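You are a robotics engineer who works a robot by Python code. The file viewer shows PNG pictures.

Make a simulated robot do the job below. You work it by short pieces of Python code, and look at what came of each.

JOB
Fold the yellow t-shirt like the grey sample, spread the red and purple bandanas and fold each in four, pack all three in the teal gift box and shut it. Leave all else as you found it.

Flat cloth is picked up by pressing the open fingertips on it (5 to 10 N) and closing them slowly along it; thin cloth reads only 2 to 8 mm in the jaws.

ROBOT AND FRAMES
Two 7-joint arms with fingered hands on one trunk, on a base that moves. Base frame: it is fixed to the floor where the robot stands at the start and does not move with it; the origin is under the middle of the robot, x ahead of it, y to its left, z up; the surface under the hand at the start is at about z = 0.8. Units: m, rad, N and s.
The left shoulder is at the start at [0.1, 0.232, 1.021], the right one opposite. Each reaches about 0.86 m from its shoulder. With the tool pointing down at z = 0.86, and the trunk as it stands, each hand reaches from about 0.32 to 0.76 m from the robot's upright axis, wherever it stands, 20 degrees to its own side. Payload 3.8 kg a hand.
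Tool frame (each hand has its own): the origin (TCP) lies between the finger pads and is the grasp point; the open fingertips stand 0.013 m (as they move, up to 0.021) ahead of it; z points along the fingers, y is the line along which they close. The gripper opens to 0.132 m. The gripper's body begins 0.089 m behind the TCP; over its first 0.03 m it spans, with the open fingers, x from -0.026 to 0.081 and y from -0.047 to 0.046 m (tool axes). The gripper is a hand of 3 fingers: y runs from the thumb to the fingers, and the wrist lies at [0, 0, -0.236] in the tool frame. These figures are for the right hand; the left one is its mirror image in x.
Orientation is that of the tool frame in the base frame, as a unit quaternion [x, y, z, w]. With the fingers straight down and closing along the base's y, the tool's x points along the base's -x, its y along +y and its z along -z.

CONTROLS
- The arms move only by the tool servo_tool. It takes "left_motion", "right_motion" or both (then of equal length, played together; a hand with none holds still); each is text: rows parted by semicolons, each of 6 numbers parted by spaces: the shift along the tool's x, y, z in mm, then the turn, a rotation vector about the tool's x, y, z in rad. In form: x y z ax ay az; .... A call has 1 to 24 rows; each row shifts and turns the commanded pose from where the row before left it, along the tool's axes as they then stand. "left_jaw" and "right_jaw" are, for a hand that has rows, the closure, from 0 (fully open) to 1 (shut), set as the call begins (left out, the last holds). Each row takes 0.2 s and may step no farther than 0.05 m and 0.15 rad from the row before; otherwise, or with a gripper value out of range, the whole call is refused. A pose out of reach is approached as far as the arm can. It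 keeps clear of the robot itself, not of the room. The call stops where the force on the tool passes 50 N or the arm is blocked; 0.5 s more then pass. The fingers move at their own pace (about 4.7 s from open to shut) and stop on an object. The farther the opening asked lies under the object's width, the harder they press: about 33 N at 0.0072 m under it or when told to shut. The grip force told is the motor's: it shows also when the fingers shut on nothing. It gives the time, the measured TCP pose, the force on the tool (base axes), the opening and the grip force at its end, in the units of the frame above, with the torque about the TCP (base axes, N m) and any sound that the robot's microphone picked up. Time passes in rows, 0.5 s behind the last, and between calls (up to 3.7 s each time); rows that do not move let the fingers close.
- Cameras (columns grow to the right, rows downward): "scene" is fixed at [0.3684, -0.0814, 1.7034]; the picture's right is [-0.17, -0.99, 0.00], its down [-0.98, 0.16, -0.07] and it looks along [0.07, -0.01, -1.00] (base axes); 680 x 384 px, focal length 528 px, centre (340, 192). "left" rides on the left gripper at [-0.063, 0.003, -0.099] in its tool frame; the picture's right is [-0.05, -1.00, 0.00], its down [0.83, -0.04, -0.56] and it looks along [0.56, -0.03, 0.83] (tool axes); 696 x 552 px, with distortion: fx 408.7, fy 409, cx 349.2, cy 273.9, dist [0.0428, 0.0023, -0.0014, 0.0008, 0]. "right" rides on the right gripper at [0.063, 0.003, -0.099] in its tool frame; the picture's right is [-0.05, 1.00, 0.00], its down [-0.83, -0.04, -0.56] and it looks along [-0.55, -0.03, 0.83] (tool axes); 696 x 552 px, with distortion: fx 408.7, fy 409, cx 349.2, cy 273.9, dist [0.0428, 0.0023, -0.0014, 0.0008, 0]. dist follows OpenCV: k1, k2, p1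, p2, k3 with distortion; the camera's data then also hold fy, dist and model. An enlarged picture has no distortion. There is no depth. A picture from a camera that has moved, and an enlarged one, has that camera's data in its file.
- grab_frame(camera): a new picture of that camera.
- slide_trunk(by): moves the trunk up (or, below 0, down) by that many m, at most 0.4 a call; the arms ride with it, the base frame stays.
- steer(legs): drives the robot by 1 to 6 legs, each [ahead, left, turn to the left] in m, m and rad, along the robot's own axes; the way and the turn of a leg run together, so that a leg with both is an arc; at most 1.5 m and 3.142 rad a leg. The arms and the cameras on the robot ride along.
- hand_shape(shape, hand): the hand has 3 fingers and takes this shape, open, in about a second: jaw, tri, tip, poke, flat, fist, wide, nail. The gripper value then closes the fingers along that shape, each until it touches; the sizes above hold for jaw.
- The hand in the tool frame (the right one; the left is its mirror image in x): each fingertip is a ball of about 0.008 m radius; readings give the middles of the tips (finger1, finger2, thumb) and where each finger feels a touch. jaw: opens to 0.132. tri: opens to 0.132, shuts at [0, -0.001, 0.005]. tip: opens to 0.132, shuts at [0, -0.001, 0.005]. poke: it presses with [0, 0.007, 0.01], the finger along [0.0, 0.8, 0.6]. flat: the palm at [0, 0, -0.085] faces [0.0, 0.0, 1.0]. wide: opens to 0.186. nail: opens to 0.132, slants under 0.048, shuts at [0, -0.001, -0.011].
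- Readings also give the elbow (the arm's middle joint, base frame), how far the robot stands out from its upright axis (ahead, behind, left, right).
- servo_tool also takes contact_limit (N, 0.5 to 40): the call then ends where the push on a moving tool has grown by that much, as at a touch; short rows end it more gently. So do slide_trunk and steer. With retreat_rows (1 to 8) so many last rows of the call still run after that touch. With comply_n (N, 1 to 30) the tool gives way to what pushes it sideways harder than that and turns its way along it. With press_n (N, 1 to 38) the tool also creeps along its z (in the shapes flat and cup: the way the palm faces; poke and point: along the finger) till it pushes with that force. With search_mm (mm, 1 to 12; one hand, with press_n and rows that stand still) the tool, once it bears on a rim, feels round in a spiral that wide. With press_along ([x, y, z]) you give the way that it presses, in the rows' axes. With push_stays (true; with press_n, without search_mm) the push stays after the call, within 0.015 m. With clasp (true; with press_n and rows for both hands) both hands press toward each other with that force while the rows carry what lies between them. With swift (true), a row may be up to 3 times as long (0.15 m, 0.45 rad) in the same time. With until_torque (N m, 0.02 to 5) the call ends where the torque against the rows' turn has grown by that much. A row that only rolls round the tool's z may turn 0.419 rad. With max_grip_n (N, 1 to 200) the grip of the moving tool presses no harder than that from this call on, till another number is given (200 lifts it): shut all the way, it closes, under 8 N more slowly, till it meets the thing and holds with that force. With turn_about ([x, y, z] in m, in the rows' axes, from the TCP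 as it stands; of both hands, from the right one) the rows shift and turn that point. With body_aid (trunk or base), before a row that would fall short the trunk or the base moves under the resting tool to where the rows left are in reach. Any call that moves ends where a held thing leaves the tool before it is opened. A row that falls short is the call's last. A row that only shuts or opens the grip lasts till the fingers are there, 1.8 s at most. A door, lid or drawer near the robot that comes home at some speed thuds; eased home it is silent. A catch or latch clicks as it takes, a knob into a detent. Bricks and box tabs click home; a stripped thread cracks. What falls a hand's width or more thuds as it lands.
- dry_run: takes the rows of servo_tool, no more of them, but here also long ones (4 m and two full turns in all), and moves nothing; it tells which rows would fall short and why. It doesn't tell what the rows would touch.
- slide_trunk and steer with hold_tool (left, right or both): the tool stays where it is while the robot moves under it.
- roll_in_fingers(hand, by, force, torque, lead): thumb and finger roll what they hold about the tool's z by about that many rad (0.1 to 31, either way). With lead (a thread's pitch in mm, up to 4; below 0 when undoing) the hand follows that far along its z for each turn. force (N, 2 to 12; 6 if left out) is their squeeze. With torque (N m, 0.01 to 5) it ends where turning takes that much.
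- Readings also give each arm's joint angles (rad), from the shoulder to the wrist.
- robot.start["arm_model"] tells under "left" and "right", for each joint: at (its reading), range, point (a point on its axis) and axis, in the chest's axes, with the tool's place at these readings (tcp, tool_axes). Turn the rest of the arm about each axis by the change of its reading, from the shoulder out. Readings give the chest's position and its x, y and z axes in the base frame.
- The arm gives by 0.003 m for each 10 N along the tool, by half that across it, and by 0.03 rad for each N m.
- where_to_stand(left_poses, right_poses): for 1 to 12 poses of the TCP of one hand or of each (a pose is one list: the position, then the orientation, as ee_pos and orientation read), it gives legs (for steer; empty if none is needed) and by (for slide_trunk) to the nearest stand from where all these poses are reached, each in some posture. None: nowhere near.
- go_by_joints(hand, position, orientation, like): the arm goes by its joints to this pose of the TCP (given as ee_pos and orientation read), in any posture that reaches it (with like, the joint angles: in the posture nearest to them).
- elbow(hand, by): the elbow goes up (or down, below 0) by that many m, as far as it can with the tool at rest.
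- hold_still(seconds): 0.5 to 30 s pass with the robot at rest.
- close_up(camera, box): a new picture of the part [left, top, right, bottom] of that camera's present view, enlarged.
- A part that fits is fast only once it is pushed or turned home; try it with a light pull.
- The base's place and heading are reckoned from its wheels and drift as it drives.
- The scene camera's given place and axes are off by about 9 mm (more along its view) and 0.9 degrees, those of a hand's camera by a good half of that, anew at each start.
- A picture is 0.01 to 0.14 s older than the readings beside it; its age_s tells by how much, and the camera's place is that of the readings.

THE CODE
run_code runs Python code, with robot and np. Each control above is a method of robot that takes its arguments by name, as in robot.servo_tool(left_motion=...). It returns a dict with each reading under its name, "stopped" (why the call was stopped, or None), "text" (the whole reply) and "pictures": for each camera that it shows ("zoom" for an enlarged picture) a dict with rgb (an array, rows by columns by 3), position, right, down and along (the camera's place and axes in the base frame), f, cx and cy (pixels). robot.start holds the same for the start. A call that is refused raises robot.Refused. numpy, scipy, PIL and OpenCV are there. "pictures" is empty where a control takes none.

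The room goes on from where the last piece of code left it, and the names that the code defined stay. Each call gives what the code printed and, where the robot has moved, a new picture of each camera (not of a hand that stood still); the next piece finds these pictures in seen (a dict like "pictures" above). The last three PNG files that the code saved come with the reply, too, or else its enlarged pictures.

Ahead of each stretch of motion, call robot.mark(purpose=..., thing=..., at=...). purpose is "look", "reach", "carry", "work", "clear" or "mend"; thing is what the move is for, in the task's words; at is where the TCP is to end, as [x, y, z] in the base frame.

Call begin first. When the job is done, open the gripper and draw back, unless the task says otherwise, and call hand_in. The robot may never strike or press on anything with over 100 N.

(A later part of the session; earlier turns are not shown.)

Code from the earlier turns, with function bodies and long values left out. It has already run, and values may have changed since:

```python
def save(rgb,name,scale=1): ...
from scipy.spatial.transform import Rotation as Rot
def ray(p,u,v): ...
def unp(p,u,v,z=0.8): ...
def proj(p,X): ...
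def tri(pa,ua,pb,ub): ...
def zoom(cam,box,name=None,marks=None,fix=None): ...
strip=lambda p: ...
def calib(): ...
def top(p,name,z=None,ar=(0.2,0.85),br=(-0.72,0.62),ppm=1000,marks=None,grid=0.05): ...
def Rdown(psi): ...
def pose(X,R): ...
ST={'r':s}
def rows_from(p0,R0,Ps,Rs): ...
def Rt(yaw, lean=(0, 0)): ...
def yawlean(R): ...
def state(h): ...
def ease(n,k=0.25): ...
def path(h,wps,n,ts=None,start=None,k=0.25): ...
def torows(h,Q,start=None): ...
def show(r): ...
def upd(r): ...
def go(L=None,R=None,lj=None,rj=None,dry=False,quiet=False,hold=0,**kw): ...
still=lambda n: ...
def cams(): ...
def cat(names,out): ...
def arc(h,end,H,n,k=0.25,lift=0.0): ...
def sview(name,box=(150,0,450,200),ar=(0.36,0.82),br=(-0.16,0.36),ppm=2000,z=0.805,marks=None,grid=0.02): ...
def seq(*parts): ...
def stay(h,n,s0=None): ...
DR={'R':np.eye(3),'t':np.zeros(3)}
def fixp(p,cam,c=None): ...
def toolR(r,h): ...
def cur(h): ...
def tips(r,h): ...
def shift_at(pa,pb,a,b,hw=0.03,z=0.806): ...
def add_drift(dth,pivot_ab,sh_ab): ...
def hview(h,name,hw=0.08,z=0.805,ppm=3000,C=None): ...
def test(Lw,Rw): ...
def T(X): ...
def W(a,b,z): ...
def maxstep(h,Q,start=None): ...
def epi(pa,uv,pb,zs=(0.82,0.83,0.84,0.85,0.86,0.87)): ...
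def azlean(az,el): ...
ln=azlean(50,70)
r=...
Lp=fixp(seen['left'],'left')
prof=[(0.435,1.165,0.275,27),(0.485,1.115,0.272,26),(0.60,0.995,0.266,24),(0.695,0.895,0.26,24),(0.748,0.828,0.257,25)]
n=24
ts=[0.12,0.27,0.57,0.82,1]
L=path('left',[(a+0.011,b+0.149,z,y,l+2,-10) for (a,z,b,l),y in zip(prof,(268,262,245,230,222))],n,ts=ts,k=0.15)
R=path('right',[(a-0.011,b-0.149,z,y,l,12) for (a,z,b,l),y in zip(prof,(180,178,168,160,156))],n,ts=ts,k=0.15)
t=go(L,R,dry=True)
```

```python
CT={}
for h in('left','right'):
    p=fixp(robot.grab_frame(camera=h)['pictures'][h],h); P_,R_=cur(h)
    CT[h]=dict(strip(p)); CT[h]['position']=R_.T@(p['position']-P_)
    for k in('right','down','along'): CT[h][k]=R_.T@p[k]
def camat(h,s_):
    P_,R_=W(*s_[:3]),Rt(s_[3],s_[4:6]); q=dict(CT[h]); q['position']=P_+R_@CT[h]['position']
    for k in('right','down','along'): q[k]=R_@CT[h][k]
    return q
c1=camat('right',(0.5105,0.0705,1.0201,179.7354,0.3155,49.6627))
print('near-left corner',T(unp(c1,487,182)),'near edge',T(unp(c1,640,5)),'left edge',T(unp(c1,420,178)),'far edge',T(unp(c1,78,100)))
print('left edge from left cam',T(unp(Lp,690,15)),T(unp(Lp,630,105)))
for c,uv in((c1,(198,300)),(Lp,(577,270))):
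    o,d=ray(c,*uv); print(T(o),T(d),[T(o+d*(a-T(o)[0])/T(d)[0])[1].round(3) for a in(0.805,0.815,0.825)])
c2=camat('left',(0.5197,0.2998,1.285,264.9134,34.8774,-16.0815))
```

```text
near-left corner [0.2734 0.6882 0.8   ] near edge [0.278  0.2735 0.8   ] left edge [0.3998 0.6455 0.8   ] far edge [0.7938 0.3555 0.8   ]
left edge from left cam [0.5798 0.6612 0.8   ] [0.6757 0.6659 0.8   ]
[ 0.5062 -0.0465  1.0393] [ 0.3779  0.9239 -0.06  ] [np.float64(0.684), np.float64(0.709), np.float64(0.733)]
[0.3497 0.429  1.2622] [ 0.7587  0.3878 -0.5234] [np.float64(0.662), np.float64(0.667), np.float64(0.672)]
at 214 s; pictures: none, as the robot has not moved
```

```python
AM=robot.start['arm_model']
def chest():
    r=ST['r']; return DR['R']@np.array(r['chest position'])+DR['t'], DR['R']@np.array(r['chest axes']).T
def fk(h,q,ch=None):
    m=AM[h]; c,Rc=chest() if ch is None else ch
    R=np.eye(3);t=np.zeros(3);P=[];Ax=[]
    for i in range(7):
        p=np.array(m['point'][i]);ax=np.array(m['axis'][i]);ax=ax/np.linalg.norm(ax)
        P.append(c+Rc@(R@p+t));Ax.append(Rc@R@ax)
        Ri=Rot.from_rotvec(ax*(q[i]-m['at'][i])).as_matrix(); t=t+R@(p-Ri@p); R=R@Ri
    return c+Rc@(R@np.array(m['tcp'])+t),Rc@R@np.array(m['tool_axes']).T,np.array(P),np.array(Ax)
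def ik(h,q,X,Rg,ch=None,it=30):
    q=np.array(q,float); lo,hi=np.array(AM[h]['range']).T
    for _ in range(it):
        p,R,P,Ax=fk(h,q,ch); U,_,Vt=np.linalg.svd(R); R=U@Vt
        e=np.r_[X-p,0.25*Rot.from_matrix(Rg@R.T).as_rotvec()]
        if np.linalg.norm(e)<2e-4: break
        J=np.vstack([np.cross(Ax,p-P).T,0.25*Ax.T]); free=np.ones(7,bool)
        for _2 in range(3):
            Jf=J*free; dq=Jf.T@np.linalg.solve(Jf@Jf.T+1e-4*np.eye(6),e); bad=((q+dq>hi)|(q+dq<lo))&free
            if not bad.any(): break
            free&=~bad
        q=np.clip(q+dq*min(1,0.3/(np.abs(dq).max()+1e-9)),lo,hi)
    return q,np.linalg.norm(e)
def sim(h,Q,every=2):
    q=np.array(ST['r'][h+'_joint angles']); 
    for i,s_ in enumerate(Q):
        q,e=ik(h,q,W(*s_[:3]),Rt(s_[3],s_[4:6])); P=fk(h,q)[2]
        if i%every==0 or i==len(Q)-1: print(i,s_[:3].round(3),'elb',T(P[3]).round(3),'wr',T(P[5]).round(3),'q',q.round(2),'err',round(e,4))
print(T(fk('left',ST['r']['left_joint angles'])[0]),T(fk('left',ST['r']['left_joint angles'])[2][[1,3,5]]))
prof=[(0.445,1.165,0.27,27),(0.49,1.115,0.268,26),(0.60,0.995,0.264,24),(0.695,0.895,0.26,24),(0.748,0.828,0.257,25)]
for lb,la in(((-10,)*5,(29,28,26,26,27)),((-3,2,2,-3,-5),(30,28,22,24,27))):
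    L=path('left',[(a+0.011,b+0.149,z,y,l2,l3) for (a,z,b,l),y,l2,l3 in zip(prof,(268,262,245,230,222),la,lb)],n,ts=ts,k=0.15); sim('left',L[:14]); print()
```

```text
[0.4497 0.4201 1.2049] [[0.1381 0.3288 1.0295]
 [0.238  0.6032 1.1693]
 [0.342  0.4612 1.4112]]
0 [0.45  0.42  1.201] elb [0.236 0.605 1.167] wr [0.341 0.461 1.407] q [ 2.9   1.71 -1.2   1.72 -1.11  2.    2.41] err 0.0
2 [0.453 0.419 1.178] elb [0.226 0.615 1.153] wr [0.34  0.459 1.382] q [ 2.86  1.77 -1.22  1.83 -1.11  1.93  2.39] err 0.0
4 [0.467 0.418 1.148] elb [0.219 0.622 1.141] wr [0.354 0.458 1.351] q [ 2.8   1.82 -1.25  1.9  -1.14  1.83  2.33] err 0.0
6 [0.5   0.417 1.116] elb [0.223 0.622 1.136] wr [0.389 0.456 1.321] q [ 2.72  1.83 -1.31  1.91 -1.18  1.72  2.22] err 0.0
8 [0.532 0.416 1.081] elb [0.23  0.622 1.132] wr [0.424 0.455 1.287] q [ 2.64  1.82 -1.37  1.92 -1.23  1.6   2.1 ] err 0.0
10 [0.567 0.415 1.043] elb [0.243 0.618 1.129] wr [0.462 0.454 1.251] q [ 2.55  1.78 -1.43  1.89 -1.28  1.48  1.97] err 0.0
12 [0.602 0.413 1.004] elb [0.262 0.613 1.126] wr [0.499 0.453 1.213] q [ 2.47  1.73 -1.48  1.84 -1.33  1.37  1.84] err 0.0
13 [0.62  0.413 0.986] elb [0.272 0.609 1.124] wr [0.517 0.452 1.195] q [ 2.43  1.7  -1.51  1.81 -1.35  1.31  1.78] err 0.0

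0 [0.45  0.42  1.201] elb [0.237 0.604 1.168] wr [0.341 0.458 1.407] q [ 2.9   1.71 -1.21  1.73 -1.12  2.01  2.41] err 0.0
2 [0.453 0.419 1.178] elb [0.232 0.61  1.16 ] wr [0.336 0.439 1.383] q [ 2.88  1.74 -1.22  1.85 -1.17  1.97  2.41] err 0.0
4 [0.467 0.418 1.148] elb [0.233 0.612 1.155] wr [0.35  0.421 1.353] q [ 2.83  1.75 -1.25  1.95 -1.23  1.93  2.38] err 0.0
6 [0.5   0.417 1.116] elb [0.246 0.608 1.153] wr [0.389 0.409 1.325] q [ 2.75  1.73 -1.31  1.96 -1.3   1.86  2.28] err 0.0
8 [0.532 0.416 1.081] elb [0.257 0.606 1.148] wr [0.428 0.408 1.293] q [ 2.66  1.71 -1.36  1.94 -1.35  1.76  2.18] err 0.0
10 [0.567 0.415 1.043] elb [0.275 0.599 1.144] wr [0.472 0.407 1.259] q [ 2.57  1.66 -1.42  1.89 -1.4   1.67  2.05] err 0.0
12 [0.602 0.413 1.004] elb [0.295 0.591 1.138] wr [0.513 0.405 1.223] q [ 2.49  1.6  -1.46  1.82 -1.44  1.57  1.92] err 0.0
13 [0.62  0.413 0.986] elb [0.305 0.587 1.134] wr [0.531 0.405 1.205] q [ 2.44  1.58 -1.48  1.78 -1.47  1.52  1.86] err 0.0
at 214 s; pictures: none, as the robot has not moved
```

```python
prof=[(0.447,1.165,0.266,27),(0.49,1.115,0.264,26),(0.60,0.995,0.262,24),(0.695,0.895,0.259,24),(0.748,0.828,0.257,25)]
L=path('left',[(a+0.011,b+0.149,z,y,l2,l3) for (a,z,b,l),y,l2,l3 in zip(prof,(268,262,245,230,222),(31,28,22,24,27),(-2,6,5,-2,-5))],n,ts=ts,k=0.15)
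R=path('right',[(a-0.011,b-0.149,z,y,l,12) for (a,z,b,l),y in zip(prof,(180,178,168,160,156))],n,ts=ts,k=0.15)
t=go(L,R,dry=True)
if 'every row' in t:
    r=go(L,R)
    sview('a.png',box=(0,0,340,240),ar=(0.34,0.78),br=(0.02,0.56),ppm=1800,z=0.803);
```

```text
every row is in reach
left fingertips at the last pose, as now bent (base frame): [[0.831, 0.198, 0.815], [0.847, 0.184, 0.83], [0.842, 0.194, 0.826]]
right fingertips at the last pose, as now bent (base frame): [[0.734, -0.101, 0.82], [0.745, -0.081, 0.828], [0.741, -0.095, 0.827]]
t 219.0 stopped: None
  left [  0.7583   0.4073   0.8273 221.9911  26.6154  -5.0096] F [-0.4, -1.7, 0.4] gap 0.0 grip 33.3 j [1.998, 1.304, -1.408, 1.368, -1.592, 1.058, 1.306] elb [0.3822 0.5476 1.0541]
  right [  0.7375   0.1062   0.8289 156.0115  25.0757  11.6569] F [1.0, 1.4, -0.1] gap 0.0 grip 33.0 j [2.053, 0.67, -1.23, 1.262, -1.868, 1.244, 1.491] elb [ 0.4605 -0.1821  1.0178]
  > left joints allow a turn about the tool's z of: [4.189, -1.571]
  > right joints allow a turn about the tool's z of: [1.571, -4.538]
at 219 s; pictures: scene, right, left, a.png
```

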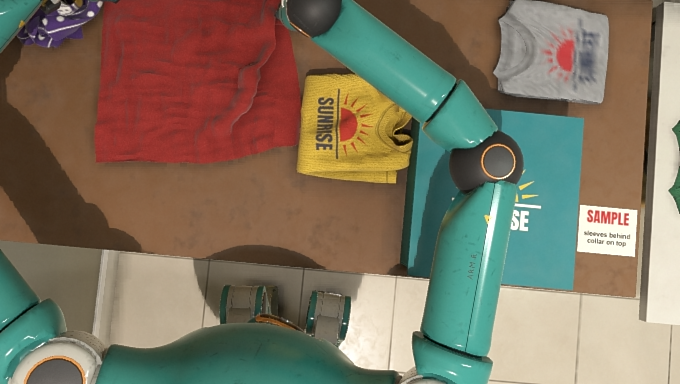

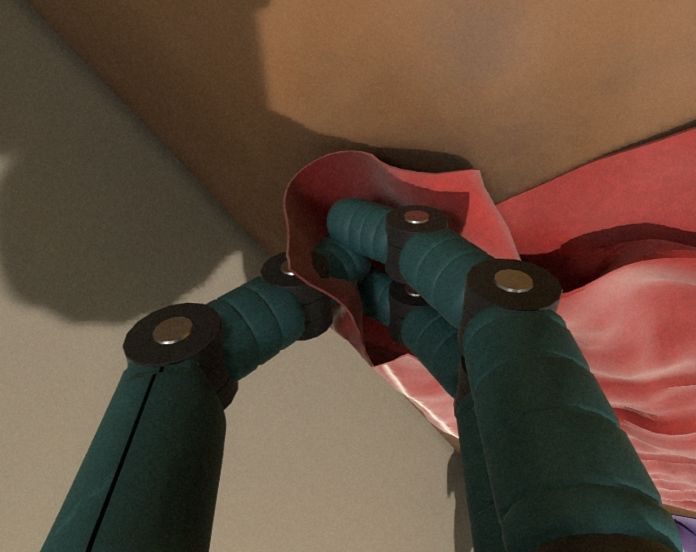

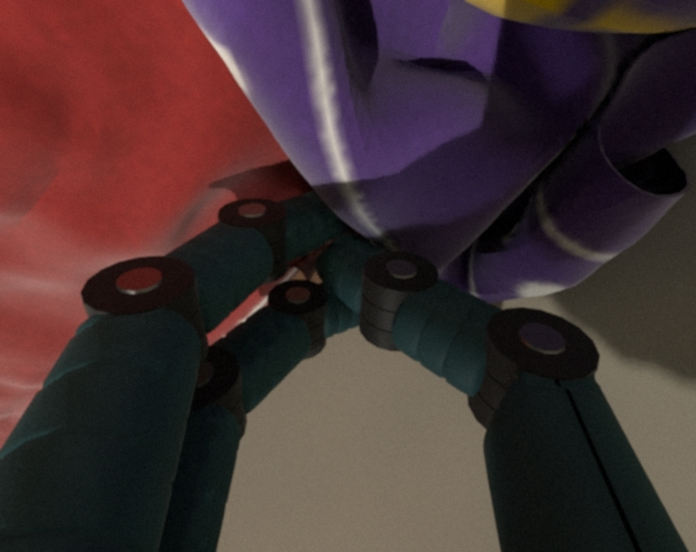

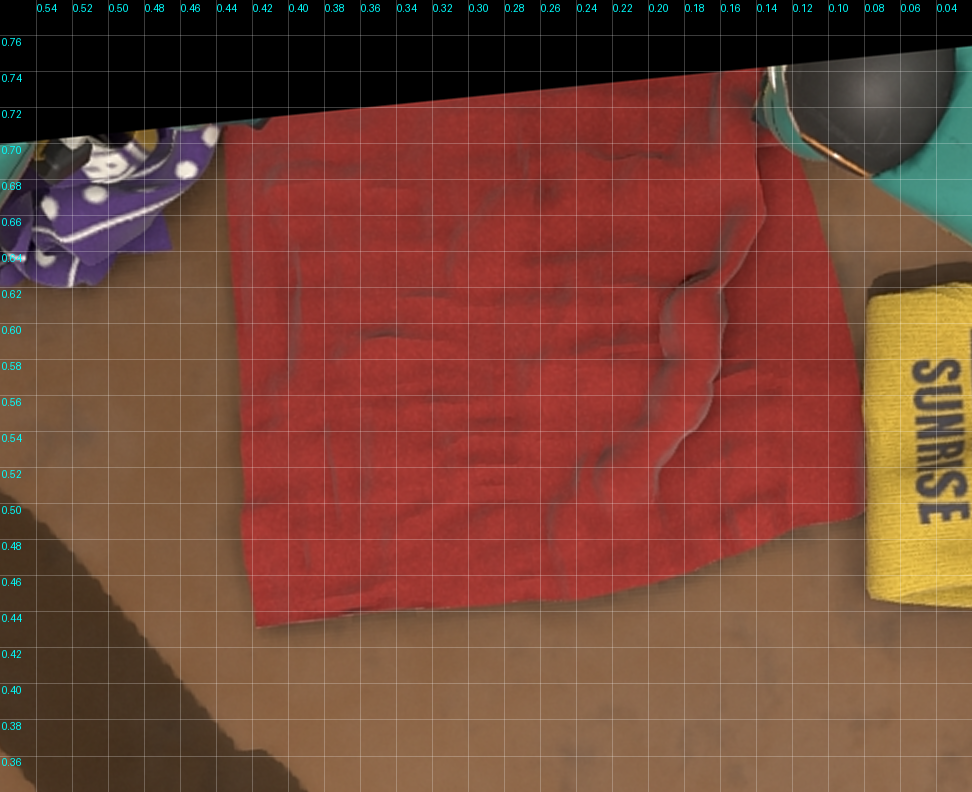

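```python
robot.mark(purpose='clear',thing='red bandana, far right corner',at=list(W(0.70,0.085,0.895)))
R=seq(stay('right',7),path('right',[(0.725,0.098,0.86,156,22,12),(0.70,0.085,0.895,160,15,8)],9))
r=go(R=R,rj=0.62)
hview('right','a.png',z=0.805,hw=0.11,ppm=3000);
```

```text
t 223.3 stopped: None
  left [  0.7581   0.408    0.8272 222.1533  26.6458  -4.8592] F [0.1, -0.2, -0.1] gap 0.0 grip 33.7 j [1.998, 1.306, -1.408, 1.37, -1.593, 1.058, 1.306] elb [0.3822 0.5476 1.0541]
  right [  0.6994   0.0848   0.8952 159.944   15.0669   8.2612] F [0.6, -0.3, -0.2] gap 0.0506 grip 0.0 j [2.173, 0.698, -1.175, 1.222, -1.66, 1.51, 1.349] elb [ 0.4572 -0.1819  1.06  ]
  > right joints allow a turn about the tool's z of: [1.571, -4.363]
at 223 s; pictures: scene, right, a.png
```

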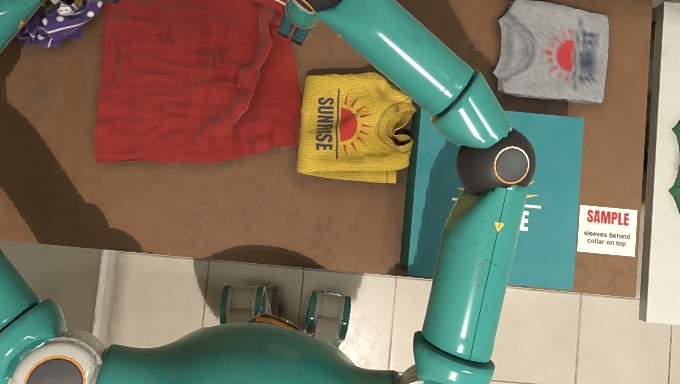

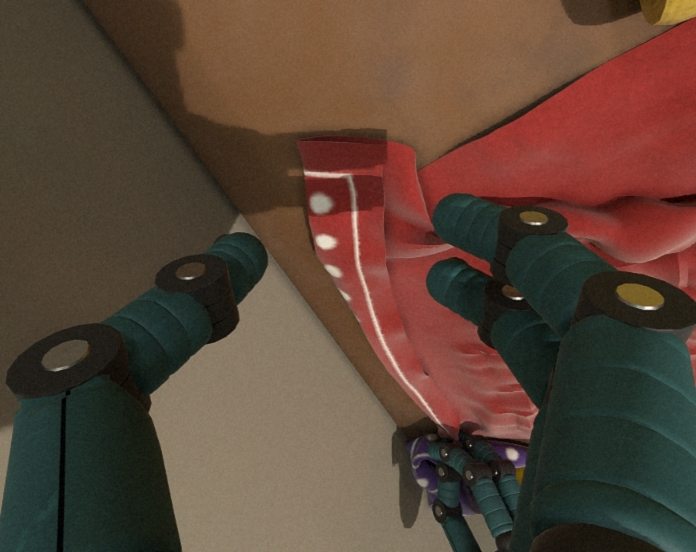

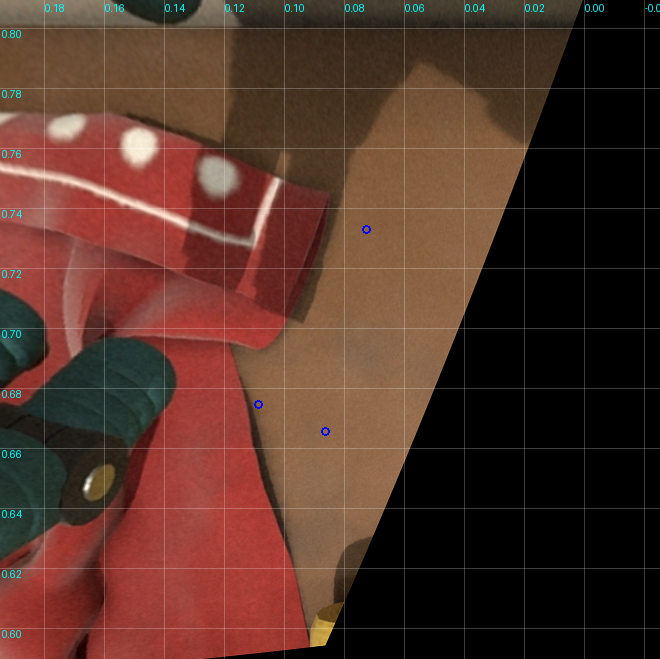

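```python
zc=fixp(zoom('right',[280,110,480,290],'a.png'),'right'); zb_=fixp(zoom('scene',[220,0,333,64],'b.png'),'scene'); za=fixp(zoom('left',[0,150,330,450],'c.png'),'left')
```

```text
at 223 s; pictures: a.png, b.png, c.png
```

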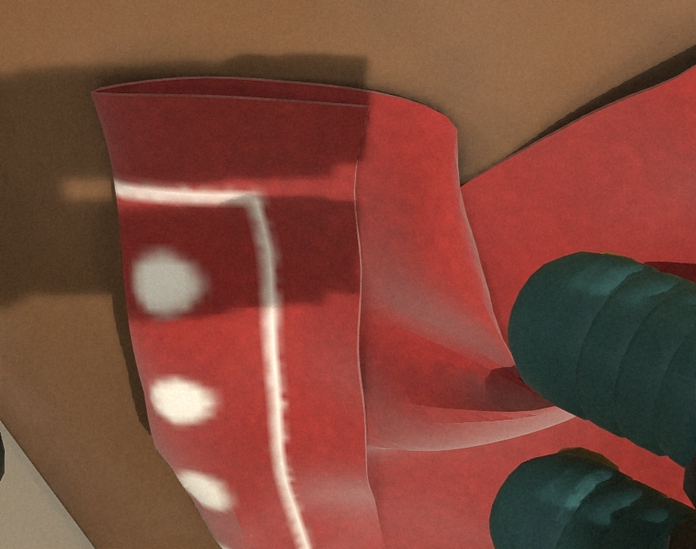

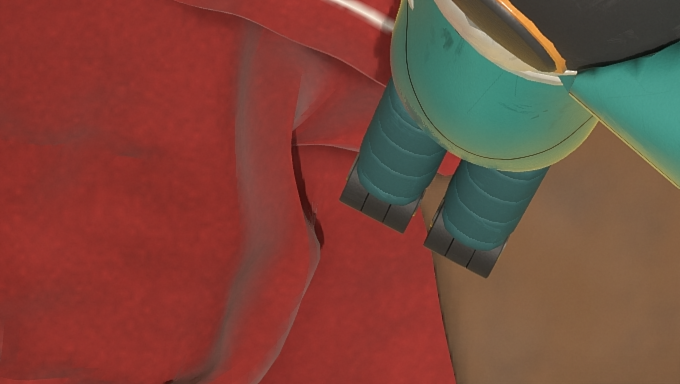

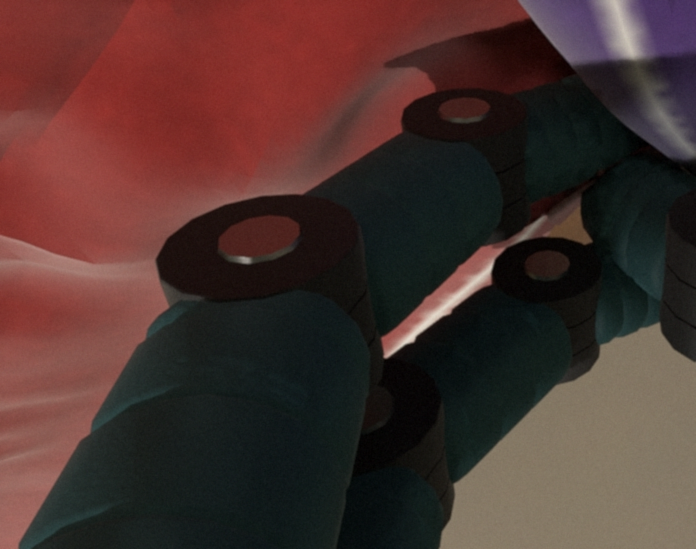

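```python
robot.mark(purpose='mend',thing='red bandana, near corners',at=list(W(0.44,0.395,0.86)))
q=(0.750,0.400,0.832,222,26,-5)
L=seq(path('left',[q],5),path('left',[(0.735,0.39,0.875,225,22,-3),(0.66,0.385,0.90,245,10,0),(0.57,0.385,0.89,260,3,0)],14,start=q))
R=seq(stay('right',3),path('right',[(0.60,0.10,0.90,172,6,2),(0.515,0.104,0.875,180,0,0)],16))
t=go(L,R,dry=True)
if 'every row' in t:
    r=go(L,R,lj=0.825,rj=0.825)
    sim('left',path('left',[(0.44,0.395,0.815,270,0,0),(0.40,0.395,0.815,270,0,0)],6),1)
```

```text
every row is in reach
left fingertips at the last pose, as now bent (base frame): [[0.638, 0.219, 0.881], [0.664, 0.219, 0.889], [0.651, 0.22, 0.888]]
right fingertips at the last pose, as now bent (base frame): [[0.488, -0.039, 0.87], [0.496, -0.016, 0.87], [0.558, -0.045, 0.871]]
t 227.5 stopped: None
  left [  0.5701   0.3856   0.8885 260.0958   3.5441   0.2853] F [0.3, 0.1, 0.1] gap 0.024 grip 0.0 j [2.194, 1.503, -1.401, 1.817, -1.346, 1.583, 2.213] elb [0.3344 0.5792 1.1009]
  right [  0.5156   0.1047   0.8749 179.7273   0.1123  -0.2303] F [0.7, -0.2, 0.0] gap 0.023 grip 0.1 j [2.161, 0.707, -1.159, 1.695, -1.44, 1.74, 1.482] elb [ 0.4571 -0.185   1.058 ]
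  > left joints allow a turn about the tool's z of: [5.236, -0.698]
  > right joints allow a turn about the tool's z of: [1.571, -4.363]
0 [0.555 0.388 0.873] elb [0.323 0.588 1.098] wr [0.544 0.387 1.109] q [ 2.17  1.54 -1.41  1.88 -1.35  1.55  2.27] err 0.0
1 [0.524 0.391 0.846] elb [0.306 0.601 1.093] wr [0.518 0.391 1.082] q [ 2.12  1.6  -1.43  2.01 -1.36  1.49  2.38] err 0.0
2 [0.491 0.394 0.826] elb [0.287 0.612 1.091] wr [0.488 0.393 1.063] q [ 2.09  1.67 -1.45  2.13 -1.37  1.45  2.47] err 0.0
3 [0.456 0.395 0.816] elb [0.265 0.622 1.092] wr [0.456 0.395 1.052] q [ 2.07  1.74 -1.46  2.26 -1.38  1.42  2.54] err 0.0
4 [0.419 0.395 0.815] elb [0.24  0.63  1.095] wr [0.419 0.395 1.051] q [ 2.07  1.82 -1.46  2.39 -1.38  1.4   2.59] err 0.0
5 [0.4   0.395 0.815] elb [0.226 0.634 1.097] wr [0.4   0.395 1.051] q [ 2.07  1.87 -1.46  2.45 -1.38  1.4   2.61] err 0.0
at 228 s; pictures: scene, right, left
```

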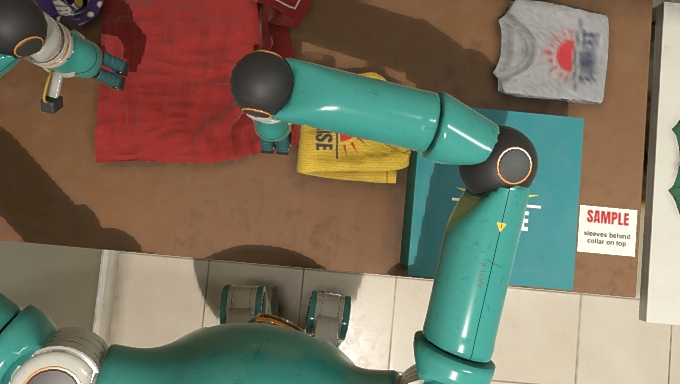

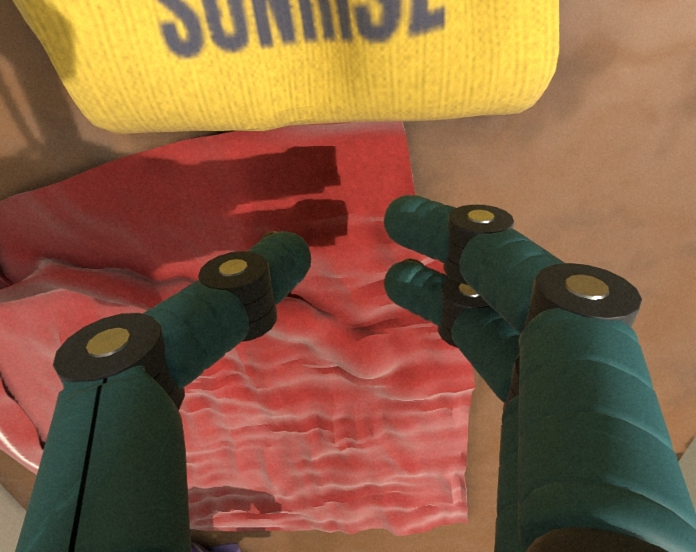

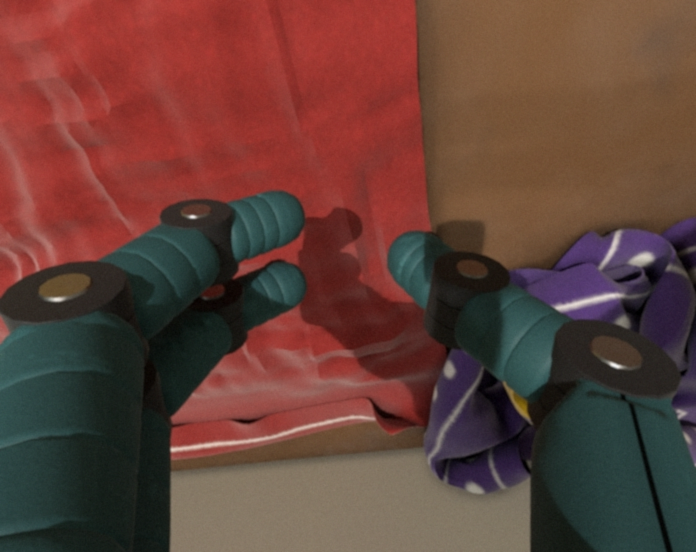

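```python
r=upd(robot.elbow(hand='left',by=0.09)); show(r)
L=path('left',[(0.47,0.39,0.875,268,0,0),(0.44,0.391,0.845,270,0,0)],12); sim('left',L,4)
R=path('right',[(0.515,0.103,0.85,180,0,0)],12)
r=go(L,R)
hview('left','l.png',z=0.801,hw=0.05,ppm=5000);hview('right','r.png',z=0.801,hw=0.05,ppm=5000);cat(['l.png','r.png'],'b.png')
```

```text
t 229.2 stopped: None
  left [  0.5701   0.3849   0.8897 259.9839   3.3202   0.1565] F [0.0, 0.7, 0.2] gap 0.024 grip 0.0 j [2.908, 1.388, -2.368, 1.796, -1.086, 1.236, 2.075] elb [0.3155 0.5421 1.197 ]
  right [  0.5156   0.1045   0.8751 179.7273   0.1123  -0.2303] F [0.6, -0.3, 0.0] gap 0.023 grip 0.0 j [2.171, 0.712, -1.175, 1.693, -1.429, 1.73, 1.478] elb [ 0.4564 -0.1854  1.0612]
0 [0.566 0.385 0.89 ] elb [0.311 0.546 1.197] wr [0.553 0.385 1.126] q [ 2.92  1.39 -2.37  1.81 -1.09  1.24  2.09] err 0.0
4 [0.509 0.388 0.885] elb [0.281 0.577 1.18 ] wr [0.506 0.388 1.121] q [ 2.96  1.54 -2.35  2.   -1.15  1.32  2.28] err 0.0
8 [0.459 0.39  0.868] elb [0.255 0.604 1.154] wr [0.459 0.39  1.105] q [ 2.96  1.68 -2.31  2.2  -1.24  1.37  2.45] err 0.0
11 [0.44  0.391 0.845] elb [0.248 0.612 1.142] wr [0.44  0.391 1.081] q [ 2.94  1.73 -2.34  2.28 -1.3   1.34  2.52] err 0.0
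t 232.0 stopped: None
  left [  0.4394   0.3919   0.8442 269.7862   0.1136   0.0152] F [0.3, 0.1, 0.3] gap 0.024 grip 0.1 j [2.578, 1.775, -1.925, 2.297, -1.319, 1.415, 2.541] elb [0.2523 0.6183 1.119 ]
  right [  0.5146   0.1037   0.8497 180.1396  -0.1605  -0.0219] F [0.6, -0.5, 0.2] gap 0.023 grip 0.0 j [2.128, 0.712, -1.194, 1.717, -1.466, 1.691, 1.478] elb [ 0.4571 -0.1892  1.0469]
  > left joints allow a turn about the tool's z of: [5.411, -0.349]
  > right joints allow a turn about the tool's z of: [1.571, -4.363]
at 232 s; pictures: scene, right, left, l.png, r.png, b.png
```

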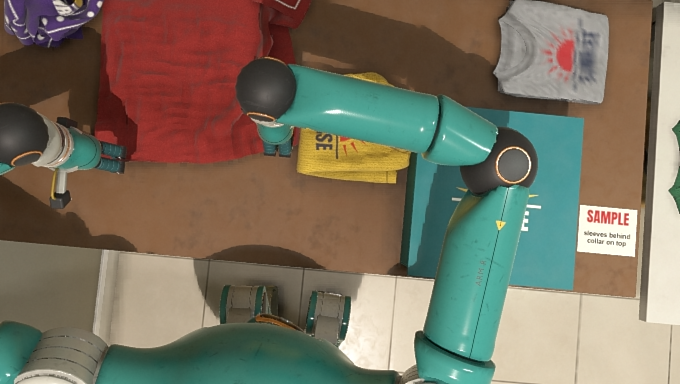

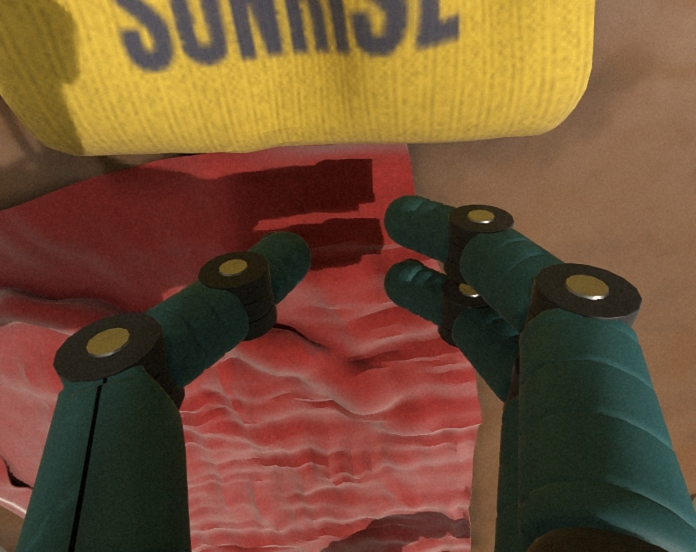

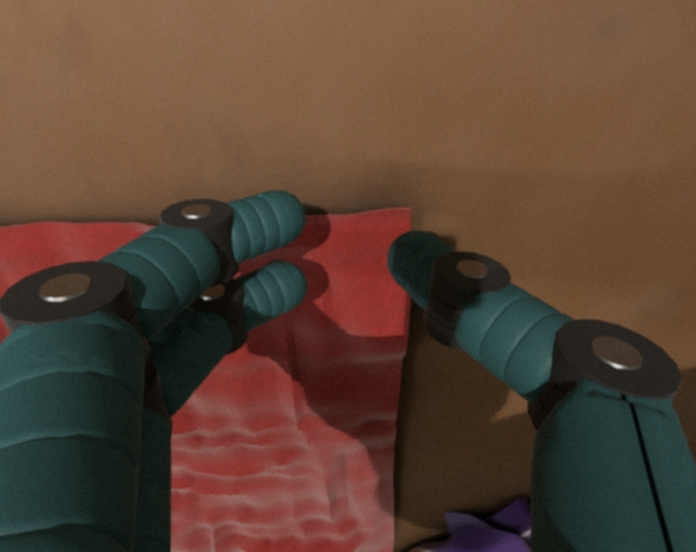

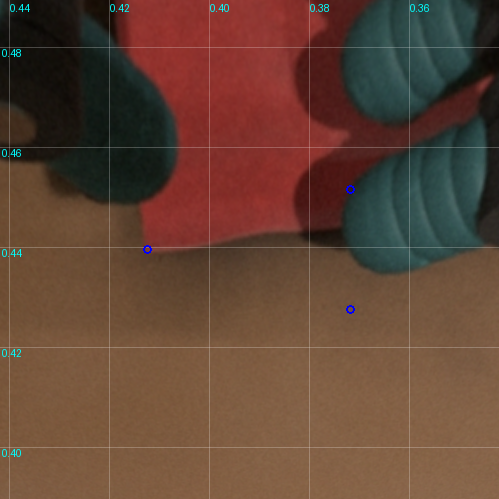

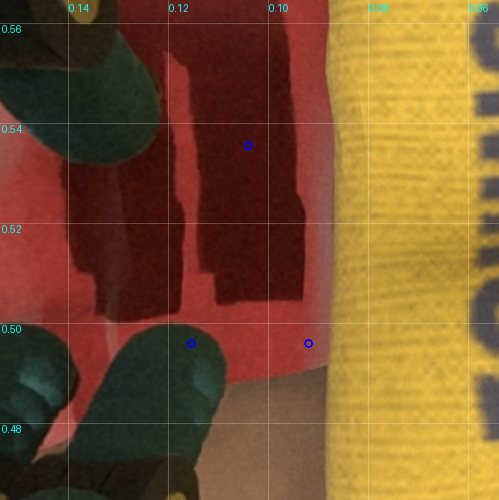

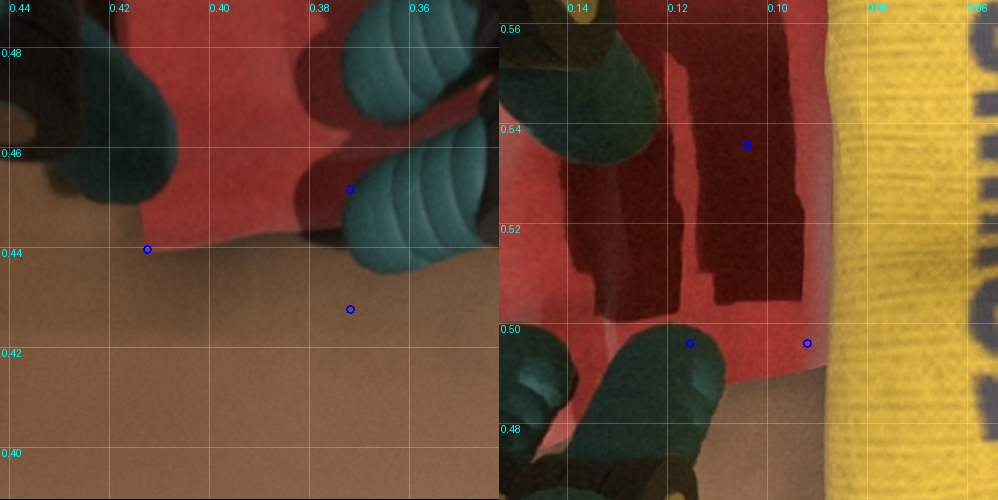

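```python
r=go('1.4 1.5 6 0 0 0; 1.4 1.5 6 0 0 0; 1.3 1.4 4 0 0 0; '+still(7),'0 0 8 0 0 0; 0 0 8 0 0 0; 0 0 7 0 0 0; '+still(7),press_n=6)
if r['left_force'][2]>3 and r['right_force'][2]>3:
    r=go('0 2 0 0 0 0; '*4+still(3),'0 -2 0 0 0 0; '*4+still(3),lj=1,rj=1,press_n=6)
```

```text
t 234.4 stopped: None
  left [  0.4439   0.3865   0.818  269.6727   0.3256   0.1587] F [0.0, 0.0, 5.8] gap 0.024 grip 0.1 j [2.508, 1.737, -1.944, 2.3, -1.381, 1.335, 2.566] elb [0.2648 0.6145 1.1169]
  right [  0.5141   0.104    0.8129 180.1396  -0.0912   0.0693] F [0.6, -1.0, 6.6] gap 0.023 grip 0.1 j [2.068, 0.703, -1.229, 1.737, -1.529, 1.641, 1.482] elb [ 0.459  -0.1917  1.0269]
  > left joints allow a turn about the tool's z of: [5.585, -0.349]
  > right joints allow a turn about the tool's z of: [1.571, -4.363]
t 236.3 stopped: None
  left [  0.4439   0.3786   0.8179 269.6727  -0.015    0.1136] F [0.2, -0.1, 5.0] gap 0.0 grip 32.9 j [2.505, 1.712, -1.936, 2.302, -1.374, 1.332, 2.592] elb [0.271  0.6108 1.1189]
  right [  0.5223   0.1036   0.8127 180.1396  -0.0912   0.0693] F [0.3, 0.1, 4.5] gap 0.0 grip 33.1 j [2.068, 0.7, -1.23, 1.707, -1.532, 1.641, 1.456] elb [ 0.4584 -0.1898  1.0259]
  > left joints allow a turn about the tool's z of: [5.585, -0.349]
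  > right joints allow a turn about the tool's z of: [1.571, -4.363]
at 236 s; pictures: scene, right, left
```

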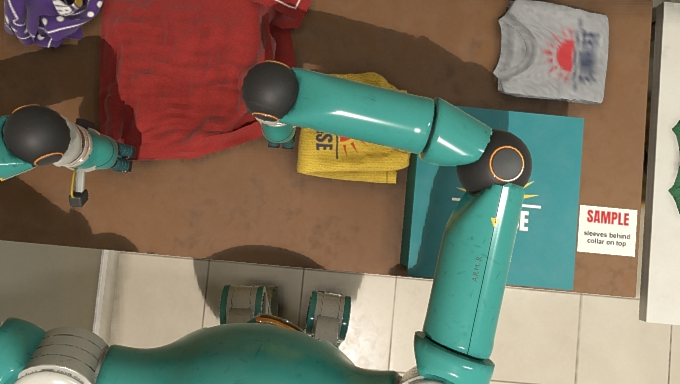

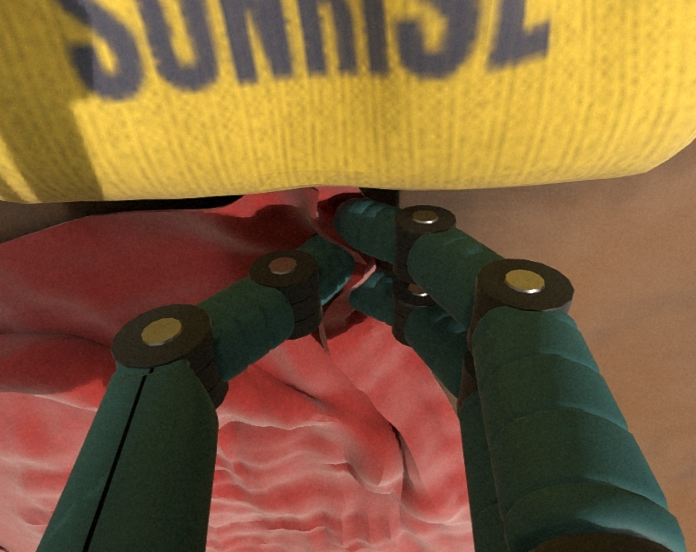

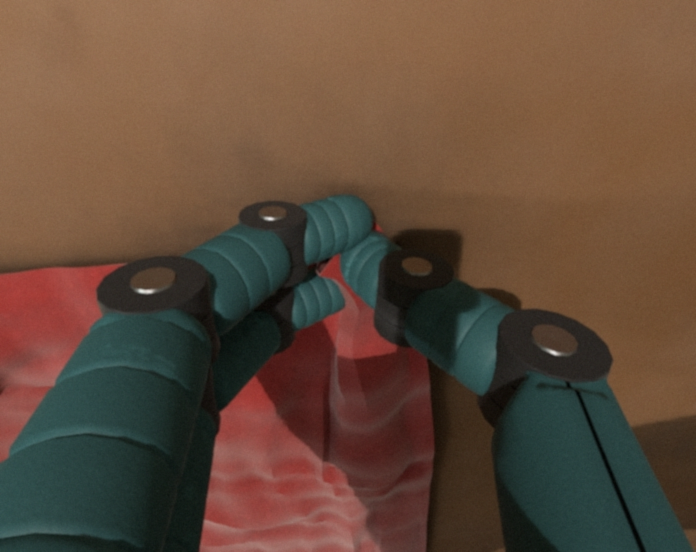

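```python
robot.mark(purpose='mend',thing='red bandana, hang it open again',at=list(W(0.68,0.25,1.175)))
n=22; ts=[0.25,0.6,1]
L=path('left',[(0.53,0.388,0.885,268,6,2),(0.62,0.394,1.03,265,22,0),(0.68,0.395,1.175,262,38,-3)],n,ts=ts)
R=path('right',[(0.56,0.108,0.89,180,6,2),(0.625,0.108,1.03,180,22,6),(0.68,0.107,1.175,180,38,10)],n,ts=ts)
print(np.linalg.norm(L[:,:3]-R[:,:3],axis=1).round(3))
t=go(L,R,dry=True)
if 'every row' in t: r=go(L,R)
def shoulder(ba,bb,hd,side): c,s_=np.cos(np.radians(hd)),np.sin(np.radians(hd)); return np.array([ba+0.097*c-side*0.232*s_,bb+0.097*s_+side*0.232*c,1.025])
def elbmax(sh,wr):
    d=np.linalg.norm(wr-sh); u=(wr-sh)/d; al=(0.324**2-0.299**2+d*d)/(2*d); rad=np.sqrt(max(0,0.324**2-al*al)); return round(d,3),round(sh[1]+u[1]*al+rad*np.sqrt(1-u[1]**2),3)
for base in((0.045,0.10,-0.7),(0.045,0.05,0),(0.045,0.06,10),(0.06,0.05,12),(0.05,0.03,15)):
    sl,sr=shoulder(*base,1),shoulder(*base,-1)
    print(base,'Lnear',elbmax(sl,np.array([0.41,0.39,1.05])),'L.44',elbmax(sl,np.array([0.44,0.392,1.08])),'Lpurple',elbmax(sl,np.array([0.645,0.485,1.05])),'Lfar',elbmax(sl,np.array([0.65,0.39,1.05])),'Lcurt',elbmax(sl,np.array([0.56,0.40,1.31])),'Rfar',elbmax(sr,np.array([0.66,0.11,1.05]))[0],'Rcurt',elbmax(sr,np.array([0.56,0.09,1.31]))[0])
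```

```text
[0.286 0.285 0.283 0.282 0.281 0.281 0.282 0.283 0.284 0.284 0.285 0.286
 0.286 0.286 0.287 0.287 0.287 0.287 0.288 0.288 0.288 0.288]
every row is in reach
left fingertips at the last pose, as now bent (base frame): [[0.755, 0.205, 1.162], [0.771, 0.194, 1.176], [0.764, 0.204, 1.171]]
right fingertips at the last pose, as now bent (base frame): [[0.681, -0.089, 1.165], [0.686, -0.065, 1.169], [0.69, -0.08, 1.174]]
t 241.4 stopped: None
  left [  0.6809   0.3966   1.1721 262.3671  37.7417  -2.93  ] F [-0.4, -1.1, -0.8] gap 0.0 grip 33.1 j [2.665, 1.377, -1.367, 1.344, -1.517, 1.587, 2.004] elb [0.3335 0.5368 1.184 ]
  right [  0.6807   0.1069   1.173  180.1514  37.7329  10.0774] F [1.0, 0.8, -0.2] gap 0.0 grip 33.1 j [2.601, 0.689, -1.077, 1.124, -1.751, 1.651, 1.002] elb [ 0.4141 -0.1523  1.1919]
  > left joints allow a turn about the tool's z of: [4.887, -0.873]
  > right joints allow a turn about the tool's z of: [1.92, -4.014]
(0.045, 0.1, -0.7) Lnear (np.float64(0.273), np.float64(0.639)) L.44 (np.float64(0.306), np.float64(0.631)) Lpurple (np.float64(0.524), np.float64(0.573)) Lfar (np.float64(0.509), np.float64(0.54)) Lcurt (np.float64(0.508), np.float64(0.546)) Rfar 0.575 Rcurt 0.555
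(0.045, 0.05, 0) Lnear (np.float64(0.29), np.float64(0.601)) L.44 (np.float64(0.322), np.float64(0.595)) Lpurple (np.float64(0.543), np.float64(0.53)) Lfar (np.float64(0.52), np.float64(0.507)) Lcurt (np.float64(0.519), np.float64(0.512)) Rfar 0.595 Rcurt 0.574
(0.045, 0.06, 10) Lnear (np.float64(0.322), np.float64(0.61)) L.44 (np.float64(0.355), np.float64(0.602)) Lpurple (np.float64(0.574), np.float64(0.514)) Lfar (np.float64(0.557), np.float64(0.488)) Lcurt (np.float64(0.549), np.float64(0.5)) Rfar 0.547 Rcurt 0.532
(0.06, 0.05, 12) Lnear (np.float64(0.318), np.float64(0.606)) L.44 (np.float64(0.351), np.float64(0.598)) Lpurple (np.float64(0.571), np.float64(0.513)) Lfar (np.float64(0.552), np.float64(0.488)) Lcurt (np.float64(0.545), np.float64(0.499)) Rfar 0.53 Rcurt 0.519
(0.05, 0.03, 15) Lnear (np.float64(0.346), np.float64(0.587)) L.44 (np.float64(0.378), np.float64(0.578)) Lpurple (np.float64(0.598), np.float64(0.468)) Lfar (np.float64(0.578), np.float64(0.452)) Lcurt (np.float64(0.568), np.float64(0.467)) Rfar 0.535 Rcurt 0.525
at 242 s; pictures: scene, right, left
```

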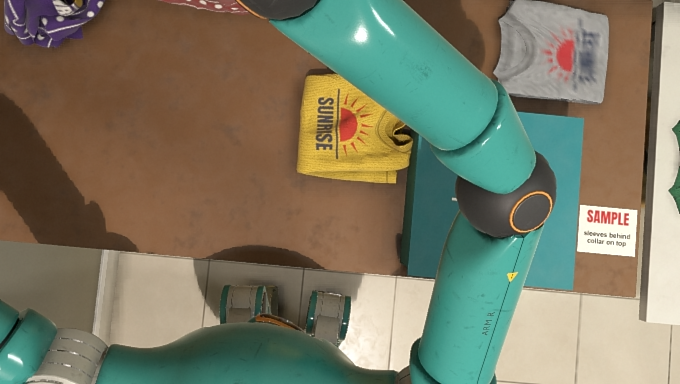

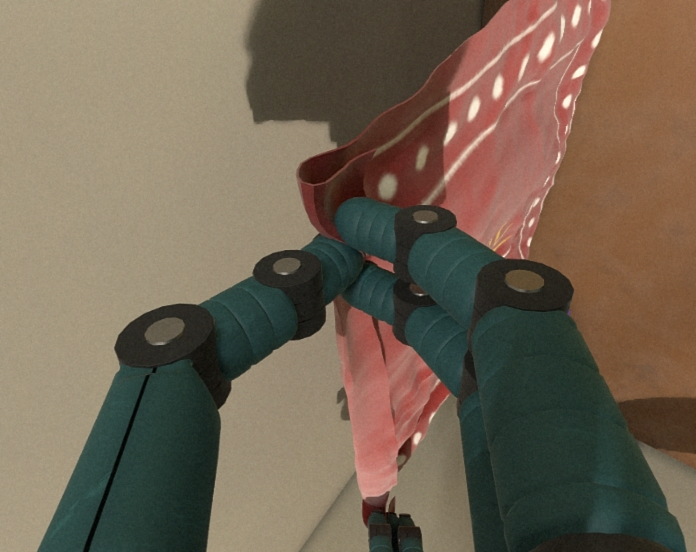

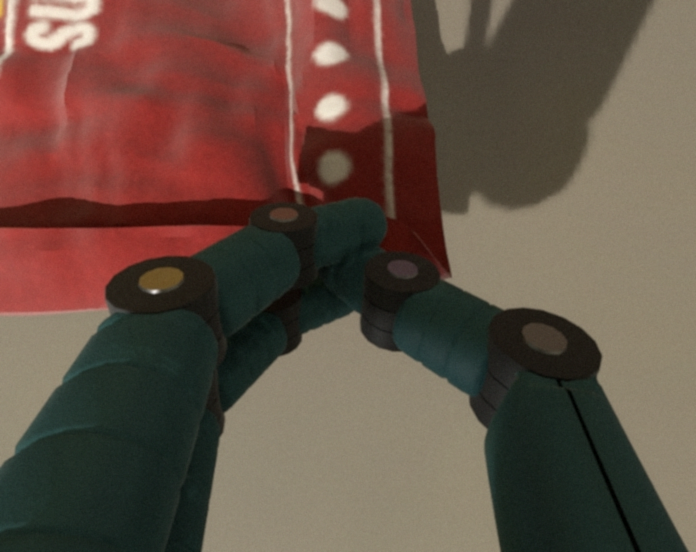

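```python
r=upd(robot.steer(legs=[[0.01,-0.05,0.06]])); show(r); print(r['robot x, y, heading'], T(DR['R']@np.array([*r['robot x, y, heading'][:2],0])+DR['t']))
prof=[(0.722,1.15,42),(0.675,1.095,35),(0.56,0.975,18),(0.46,0.875,4),(0.412,0.828,-3)]
n=24; ts=[0.13,0.28,0.58,0.83,1]
L=path('left',[(a,0.395,z,y,l,lb) for (a,z,l),y,lb in zip(prof,(263,265,268,270,270),(-3,-2,0,3,5))],n,ts=ts,k=0.15)
R=path('right',[(a,0.11,z,y,l,lb) for (a,z,l),y,lb in zip(prof,(180,180,180,180,180),(10,10,8,5,3))],n,ts=ts,k=0.15)
print(maxstep('left',L),maxstep('right',R)); sim('left',L,6); sim('right',R,6)
t=go(L,R,dry=True)
```

```text
t 244.1 stopped: None
  left [  0.6721   0.3861   1.1721 265.9321  37.942   -0.5705] F [-0.3, -1.1, -0.9] gap 0.0 grip 33.1 j [2.665, 1.379, -1.368, 1.346, -1.517, 1.585, 2.005] elb [0.316  0.5051 1.1839]
  right [  0.6898   0.0971   1.1726 183.7025  37.0145  12.516 ] F [1.1, 1.0, -0.3] gap 0.0 grip 33.1 j [2.601, 0.689, -1.077, 1.126, -1.751, 1.651, 1.004] elb [ 0.4397 -0.1784  1.192 ]
[0.0658, 0.0318, -0.214] [0.0555 0.048  0.    ]
(np.float64(28.00322302878724), np.float64(0.051549684771102146)) (np.float64(28.003180176544237), np.float64(0.04958638926157056))
0 [0.679 0.387 1.171] elb [0.316 0.505 1.183] wr [0.532 0.39  1.356] q [ 2.66  1.37 -1.37  1.33 -1.52  1.56  1.99] err 0.0001
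6 [0.68  0.395 1.1  ] elb [0.307 0.529 1.156] wr [0.542 0.403 1.292] q [ 2.53  1.46 -1.39  1.48 -1.49  1.46  2.02] err 0.0
12 [0.573 0.395 0.988] elb [0.26  0.566 1.13 ] wr [0.493 0.396 1.211] q [ 2.45  1.66 -1.45  1.88 -1.38  1.54  2.23] err 0.0
18 [0.461 0.395 0.876] elb [0.224 0.586 1.109] wr [0.444 0.383 1.111] q [ 2.32  1.8  -1.55  2.21 -1.34  1.54  2.41] err 0.0
23 [0.412 0.395 0.828] elb [0.22  0.589 1.102] wr [0.424 0.374 1.063] q [ 2.25  1.82 -1.62  2.33 -1.37  1.52  2.48] err 0.0
0 [0.695 0.099 1.172] elb [ 0.442 -0.174  1.191] wr [0.551 0.052 1.353] q [ 2.6   0.68 -1.08  1.12 -1.77  1.64  1.01] err 0.0001
6 [0.68 0.11 1.1 ] elb [ 0.458 -0.185  1.161] wr [0.543 0.072 1.289] q [ 2.49  0.7  -1.11  1.33 -1.79  1.63  1.22] err 0.0
12 [0.573 0.11  0.988] elb [ 0.474 -0.207  1.116] wr [0.493 0.077 1.208] q [ 2.33  0.75 -1.08  1.69 -1.6   1.71  1.53] err 0.0
18 [0.461 0.11  0.876] elb [ 0.487 -0.202  1.057] wr [0.444 0.089 1.111] q [ 2.16  0.69 -1.12  1.95 -1.48  1.66  1.8 ] err 0.0
23 [0.412 0.11  0.828] elb [ 0.49  -0.192  1.026] wr [0.424 0.098 1.064] q [ 2.08  0.64 -1.17  2.01 -1.46  1.62  1.9 ] err 0.0
every row is in reach
left fingertips at the last pose, as now bent (base frame): [[0.491, 0.278, 0.827], [0.513, 0.267, 0.824], [0.502, 0.272, 0.827]]
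right fingertips at the last pose, as now bent (base frame): [[0.419, -0.013, 0.823], [0.426, 0.01, 0.824], [0.43, -0.004, 0.825]]
at 244 s; pictures: scene, right, left
```

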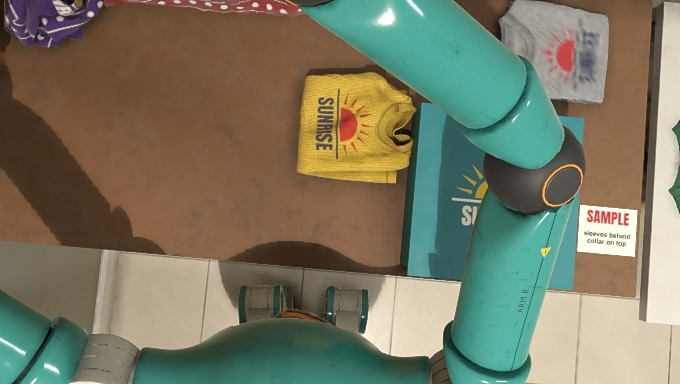

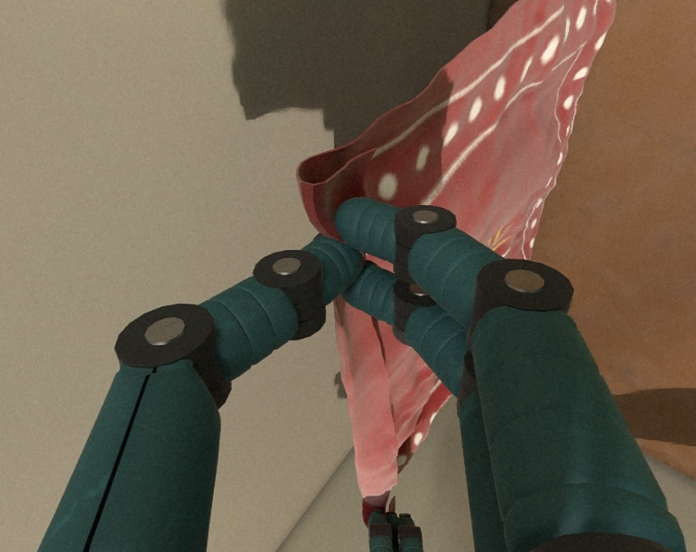

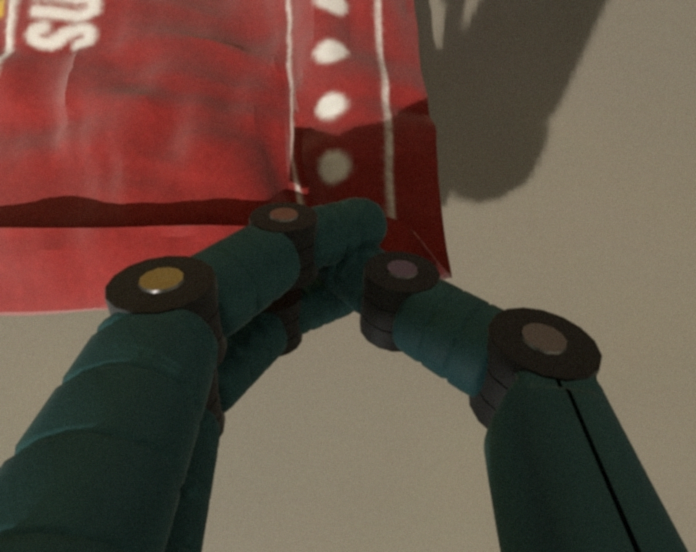

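```python
robot.mark(purpose='work',thing='red bandana, spread on the table',at=list(W(0.415,0.255,0.826)))
L=path('left',[(a-0.003,0.398,z,y,l,lb) for (a,z,l),y,lb in zip(prof,(263,265,268,270,270),(-3,-2,0,3,5))],n,ts=ts,k=0.15)
R=path('right',[(a+da,0.113,z,y,l,lb) for (a,z,l),y,lb,da in zip(prof,(180,180,180,180,180),(10,10,8,5,3),(0,0,0.004,0.008,0.01))],n,ts=ts,k=0.15)
r=go(L,R)
sview('a.png',box=(0,0,340,240),ar=(0.34,0.78),br=(0.02,0.56),ppm=1800,z=0.803);
```

```text
t 249.7 stopped: None
  left [  0.4091   0.3978   0.8278 269.7706  -2.8242   4.7098] F [-0.2, 0.2, 1.1] gap 0.0 grip 33.2 j [2.182, 1.84, -1.538, 2.335, -1.363, 1.529, 2.464] elb [0.2163 0.591  1.097 ]
  right [  0.4224   0.1129   0.8281 180.0485  -2.9358   2.9538] F [0.8, 0.0, -0.1] gap 0.0 grip 32.8 j [2.091, 0.641, -1.171, 1.979, -1.454, 1.623, 1.862] elb [ 0.4885 -0.1933  1.0263]
  > left joints allow a turn about the tool's z of: [5.411, -0.524]
  > right joints allow a turn about the tool's z of: [1.571, -4.887]
at 250 s; pictures: scene, right, left, a.png
```

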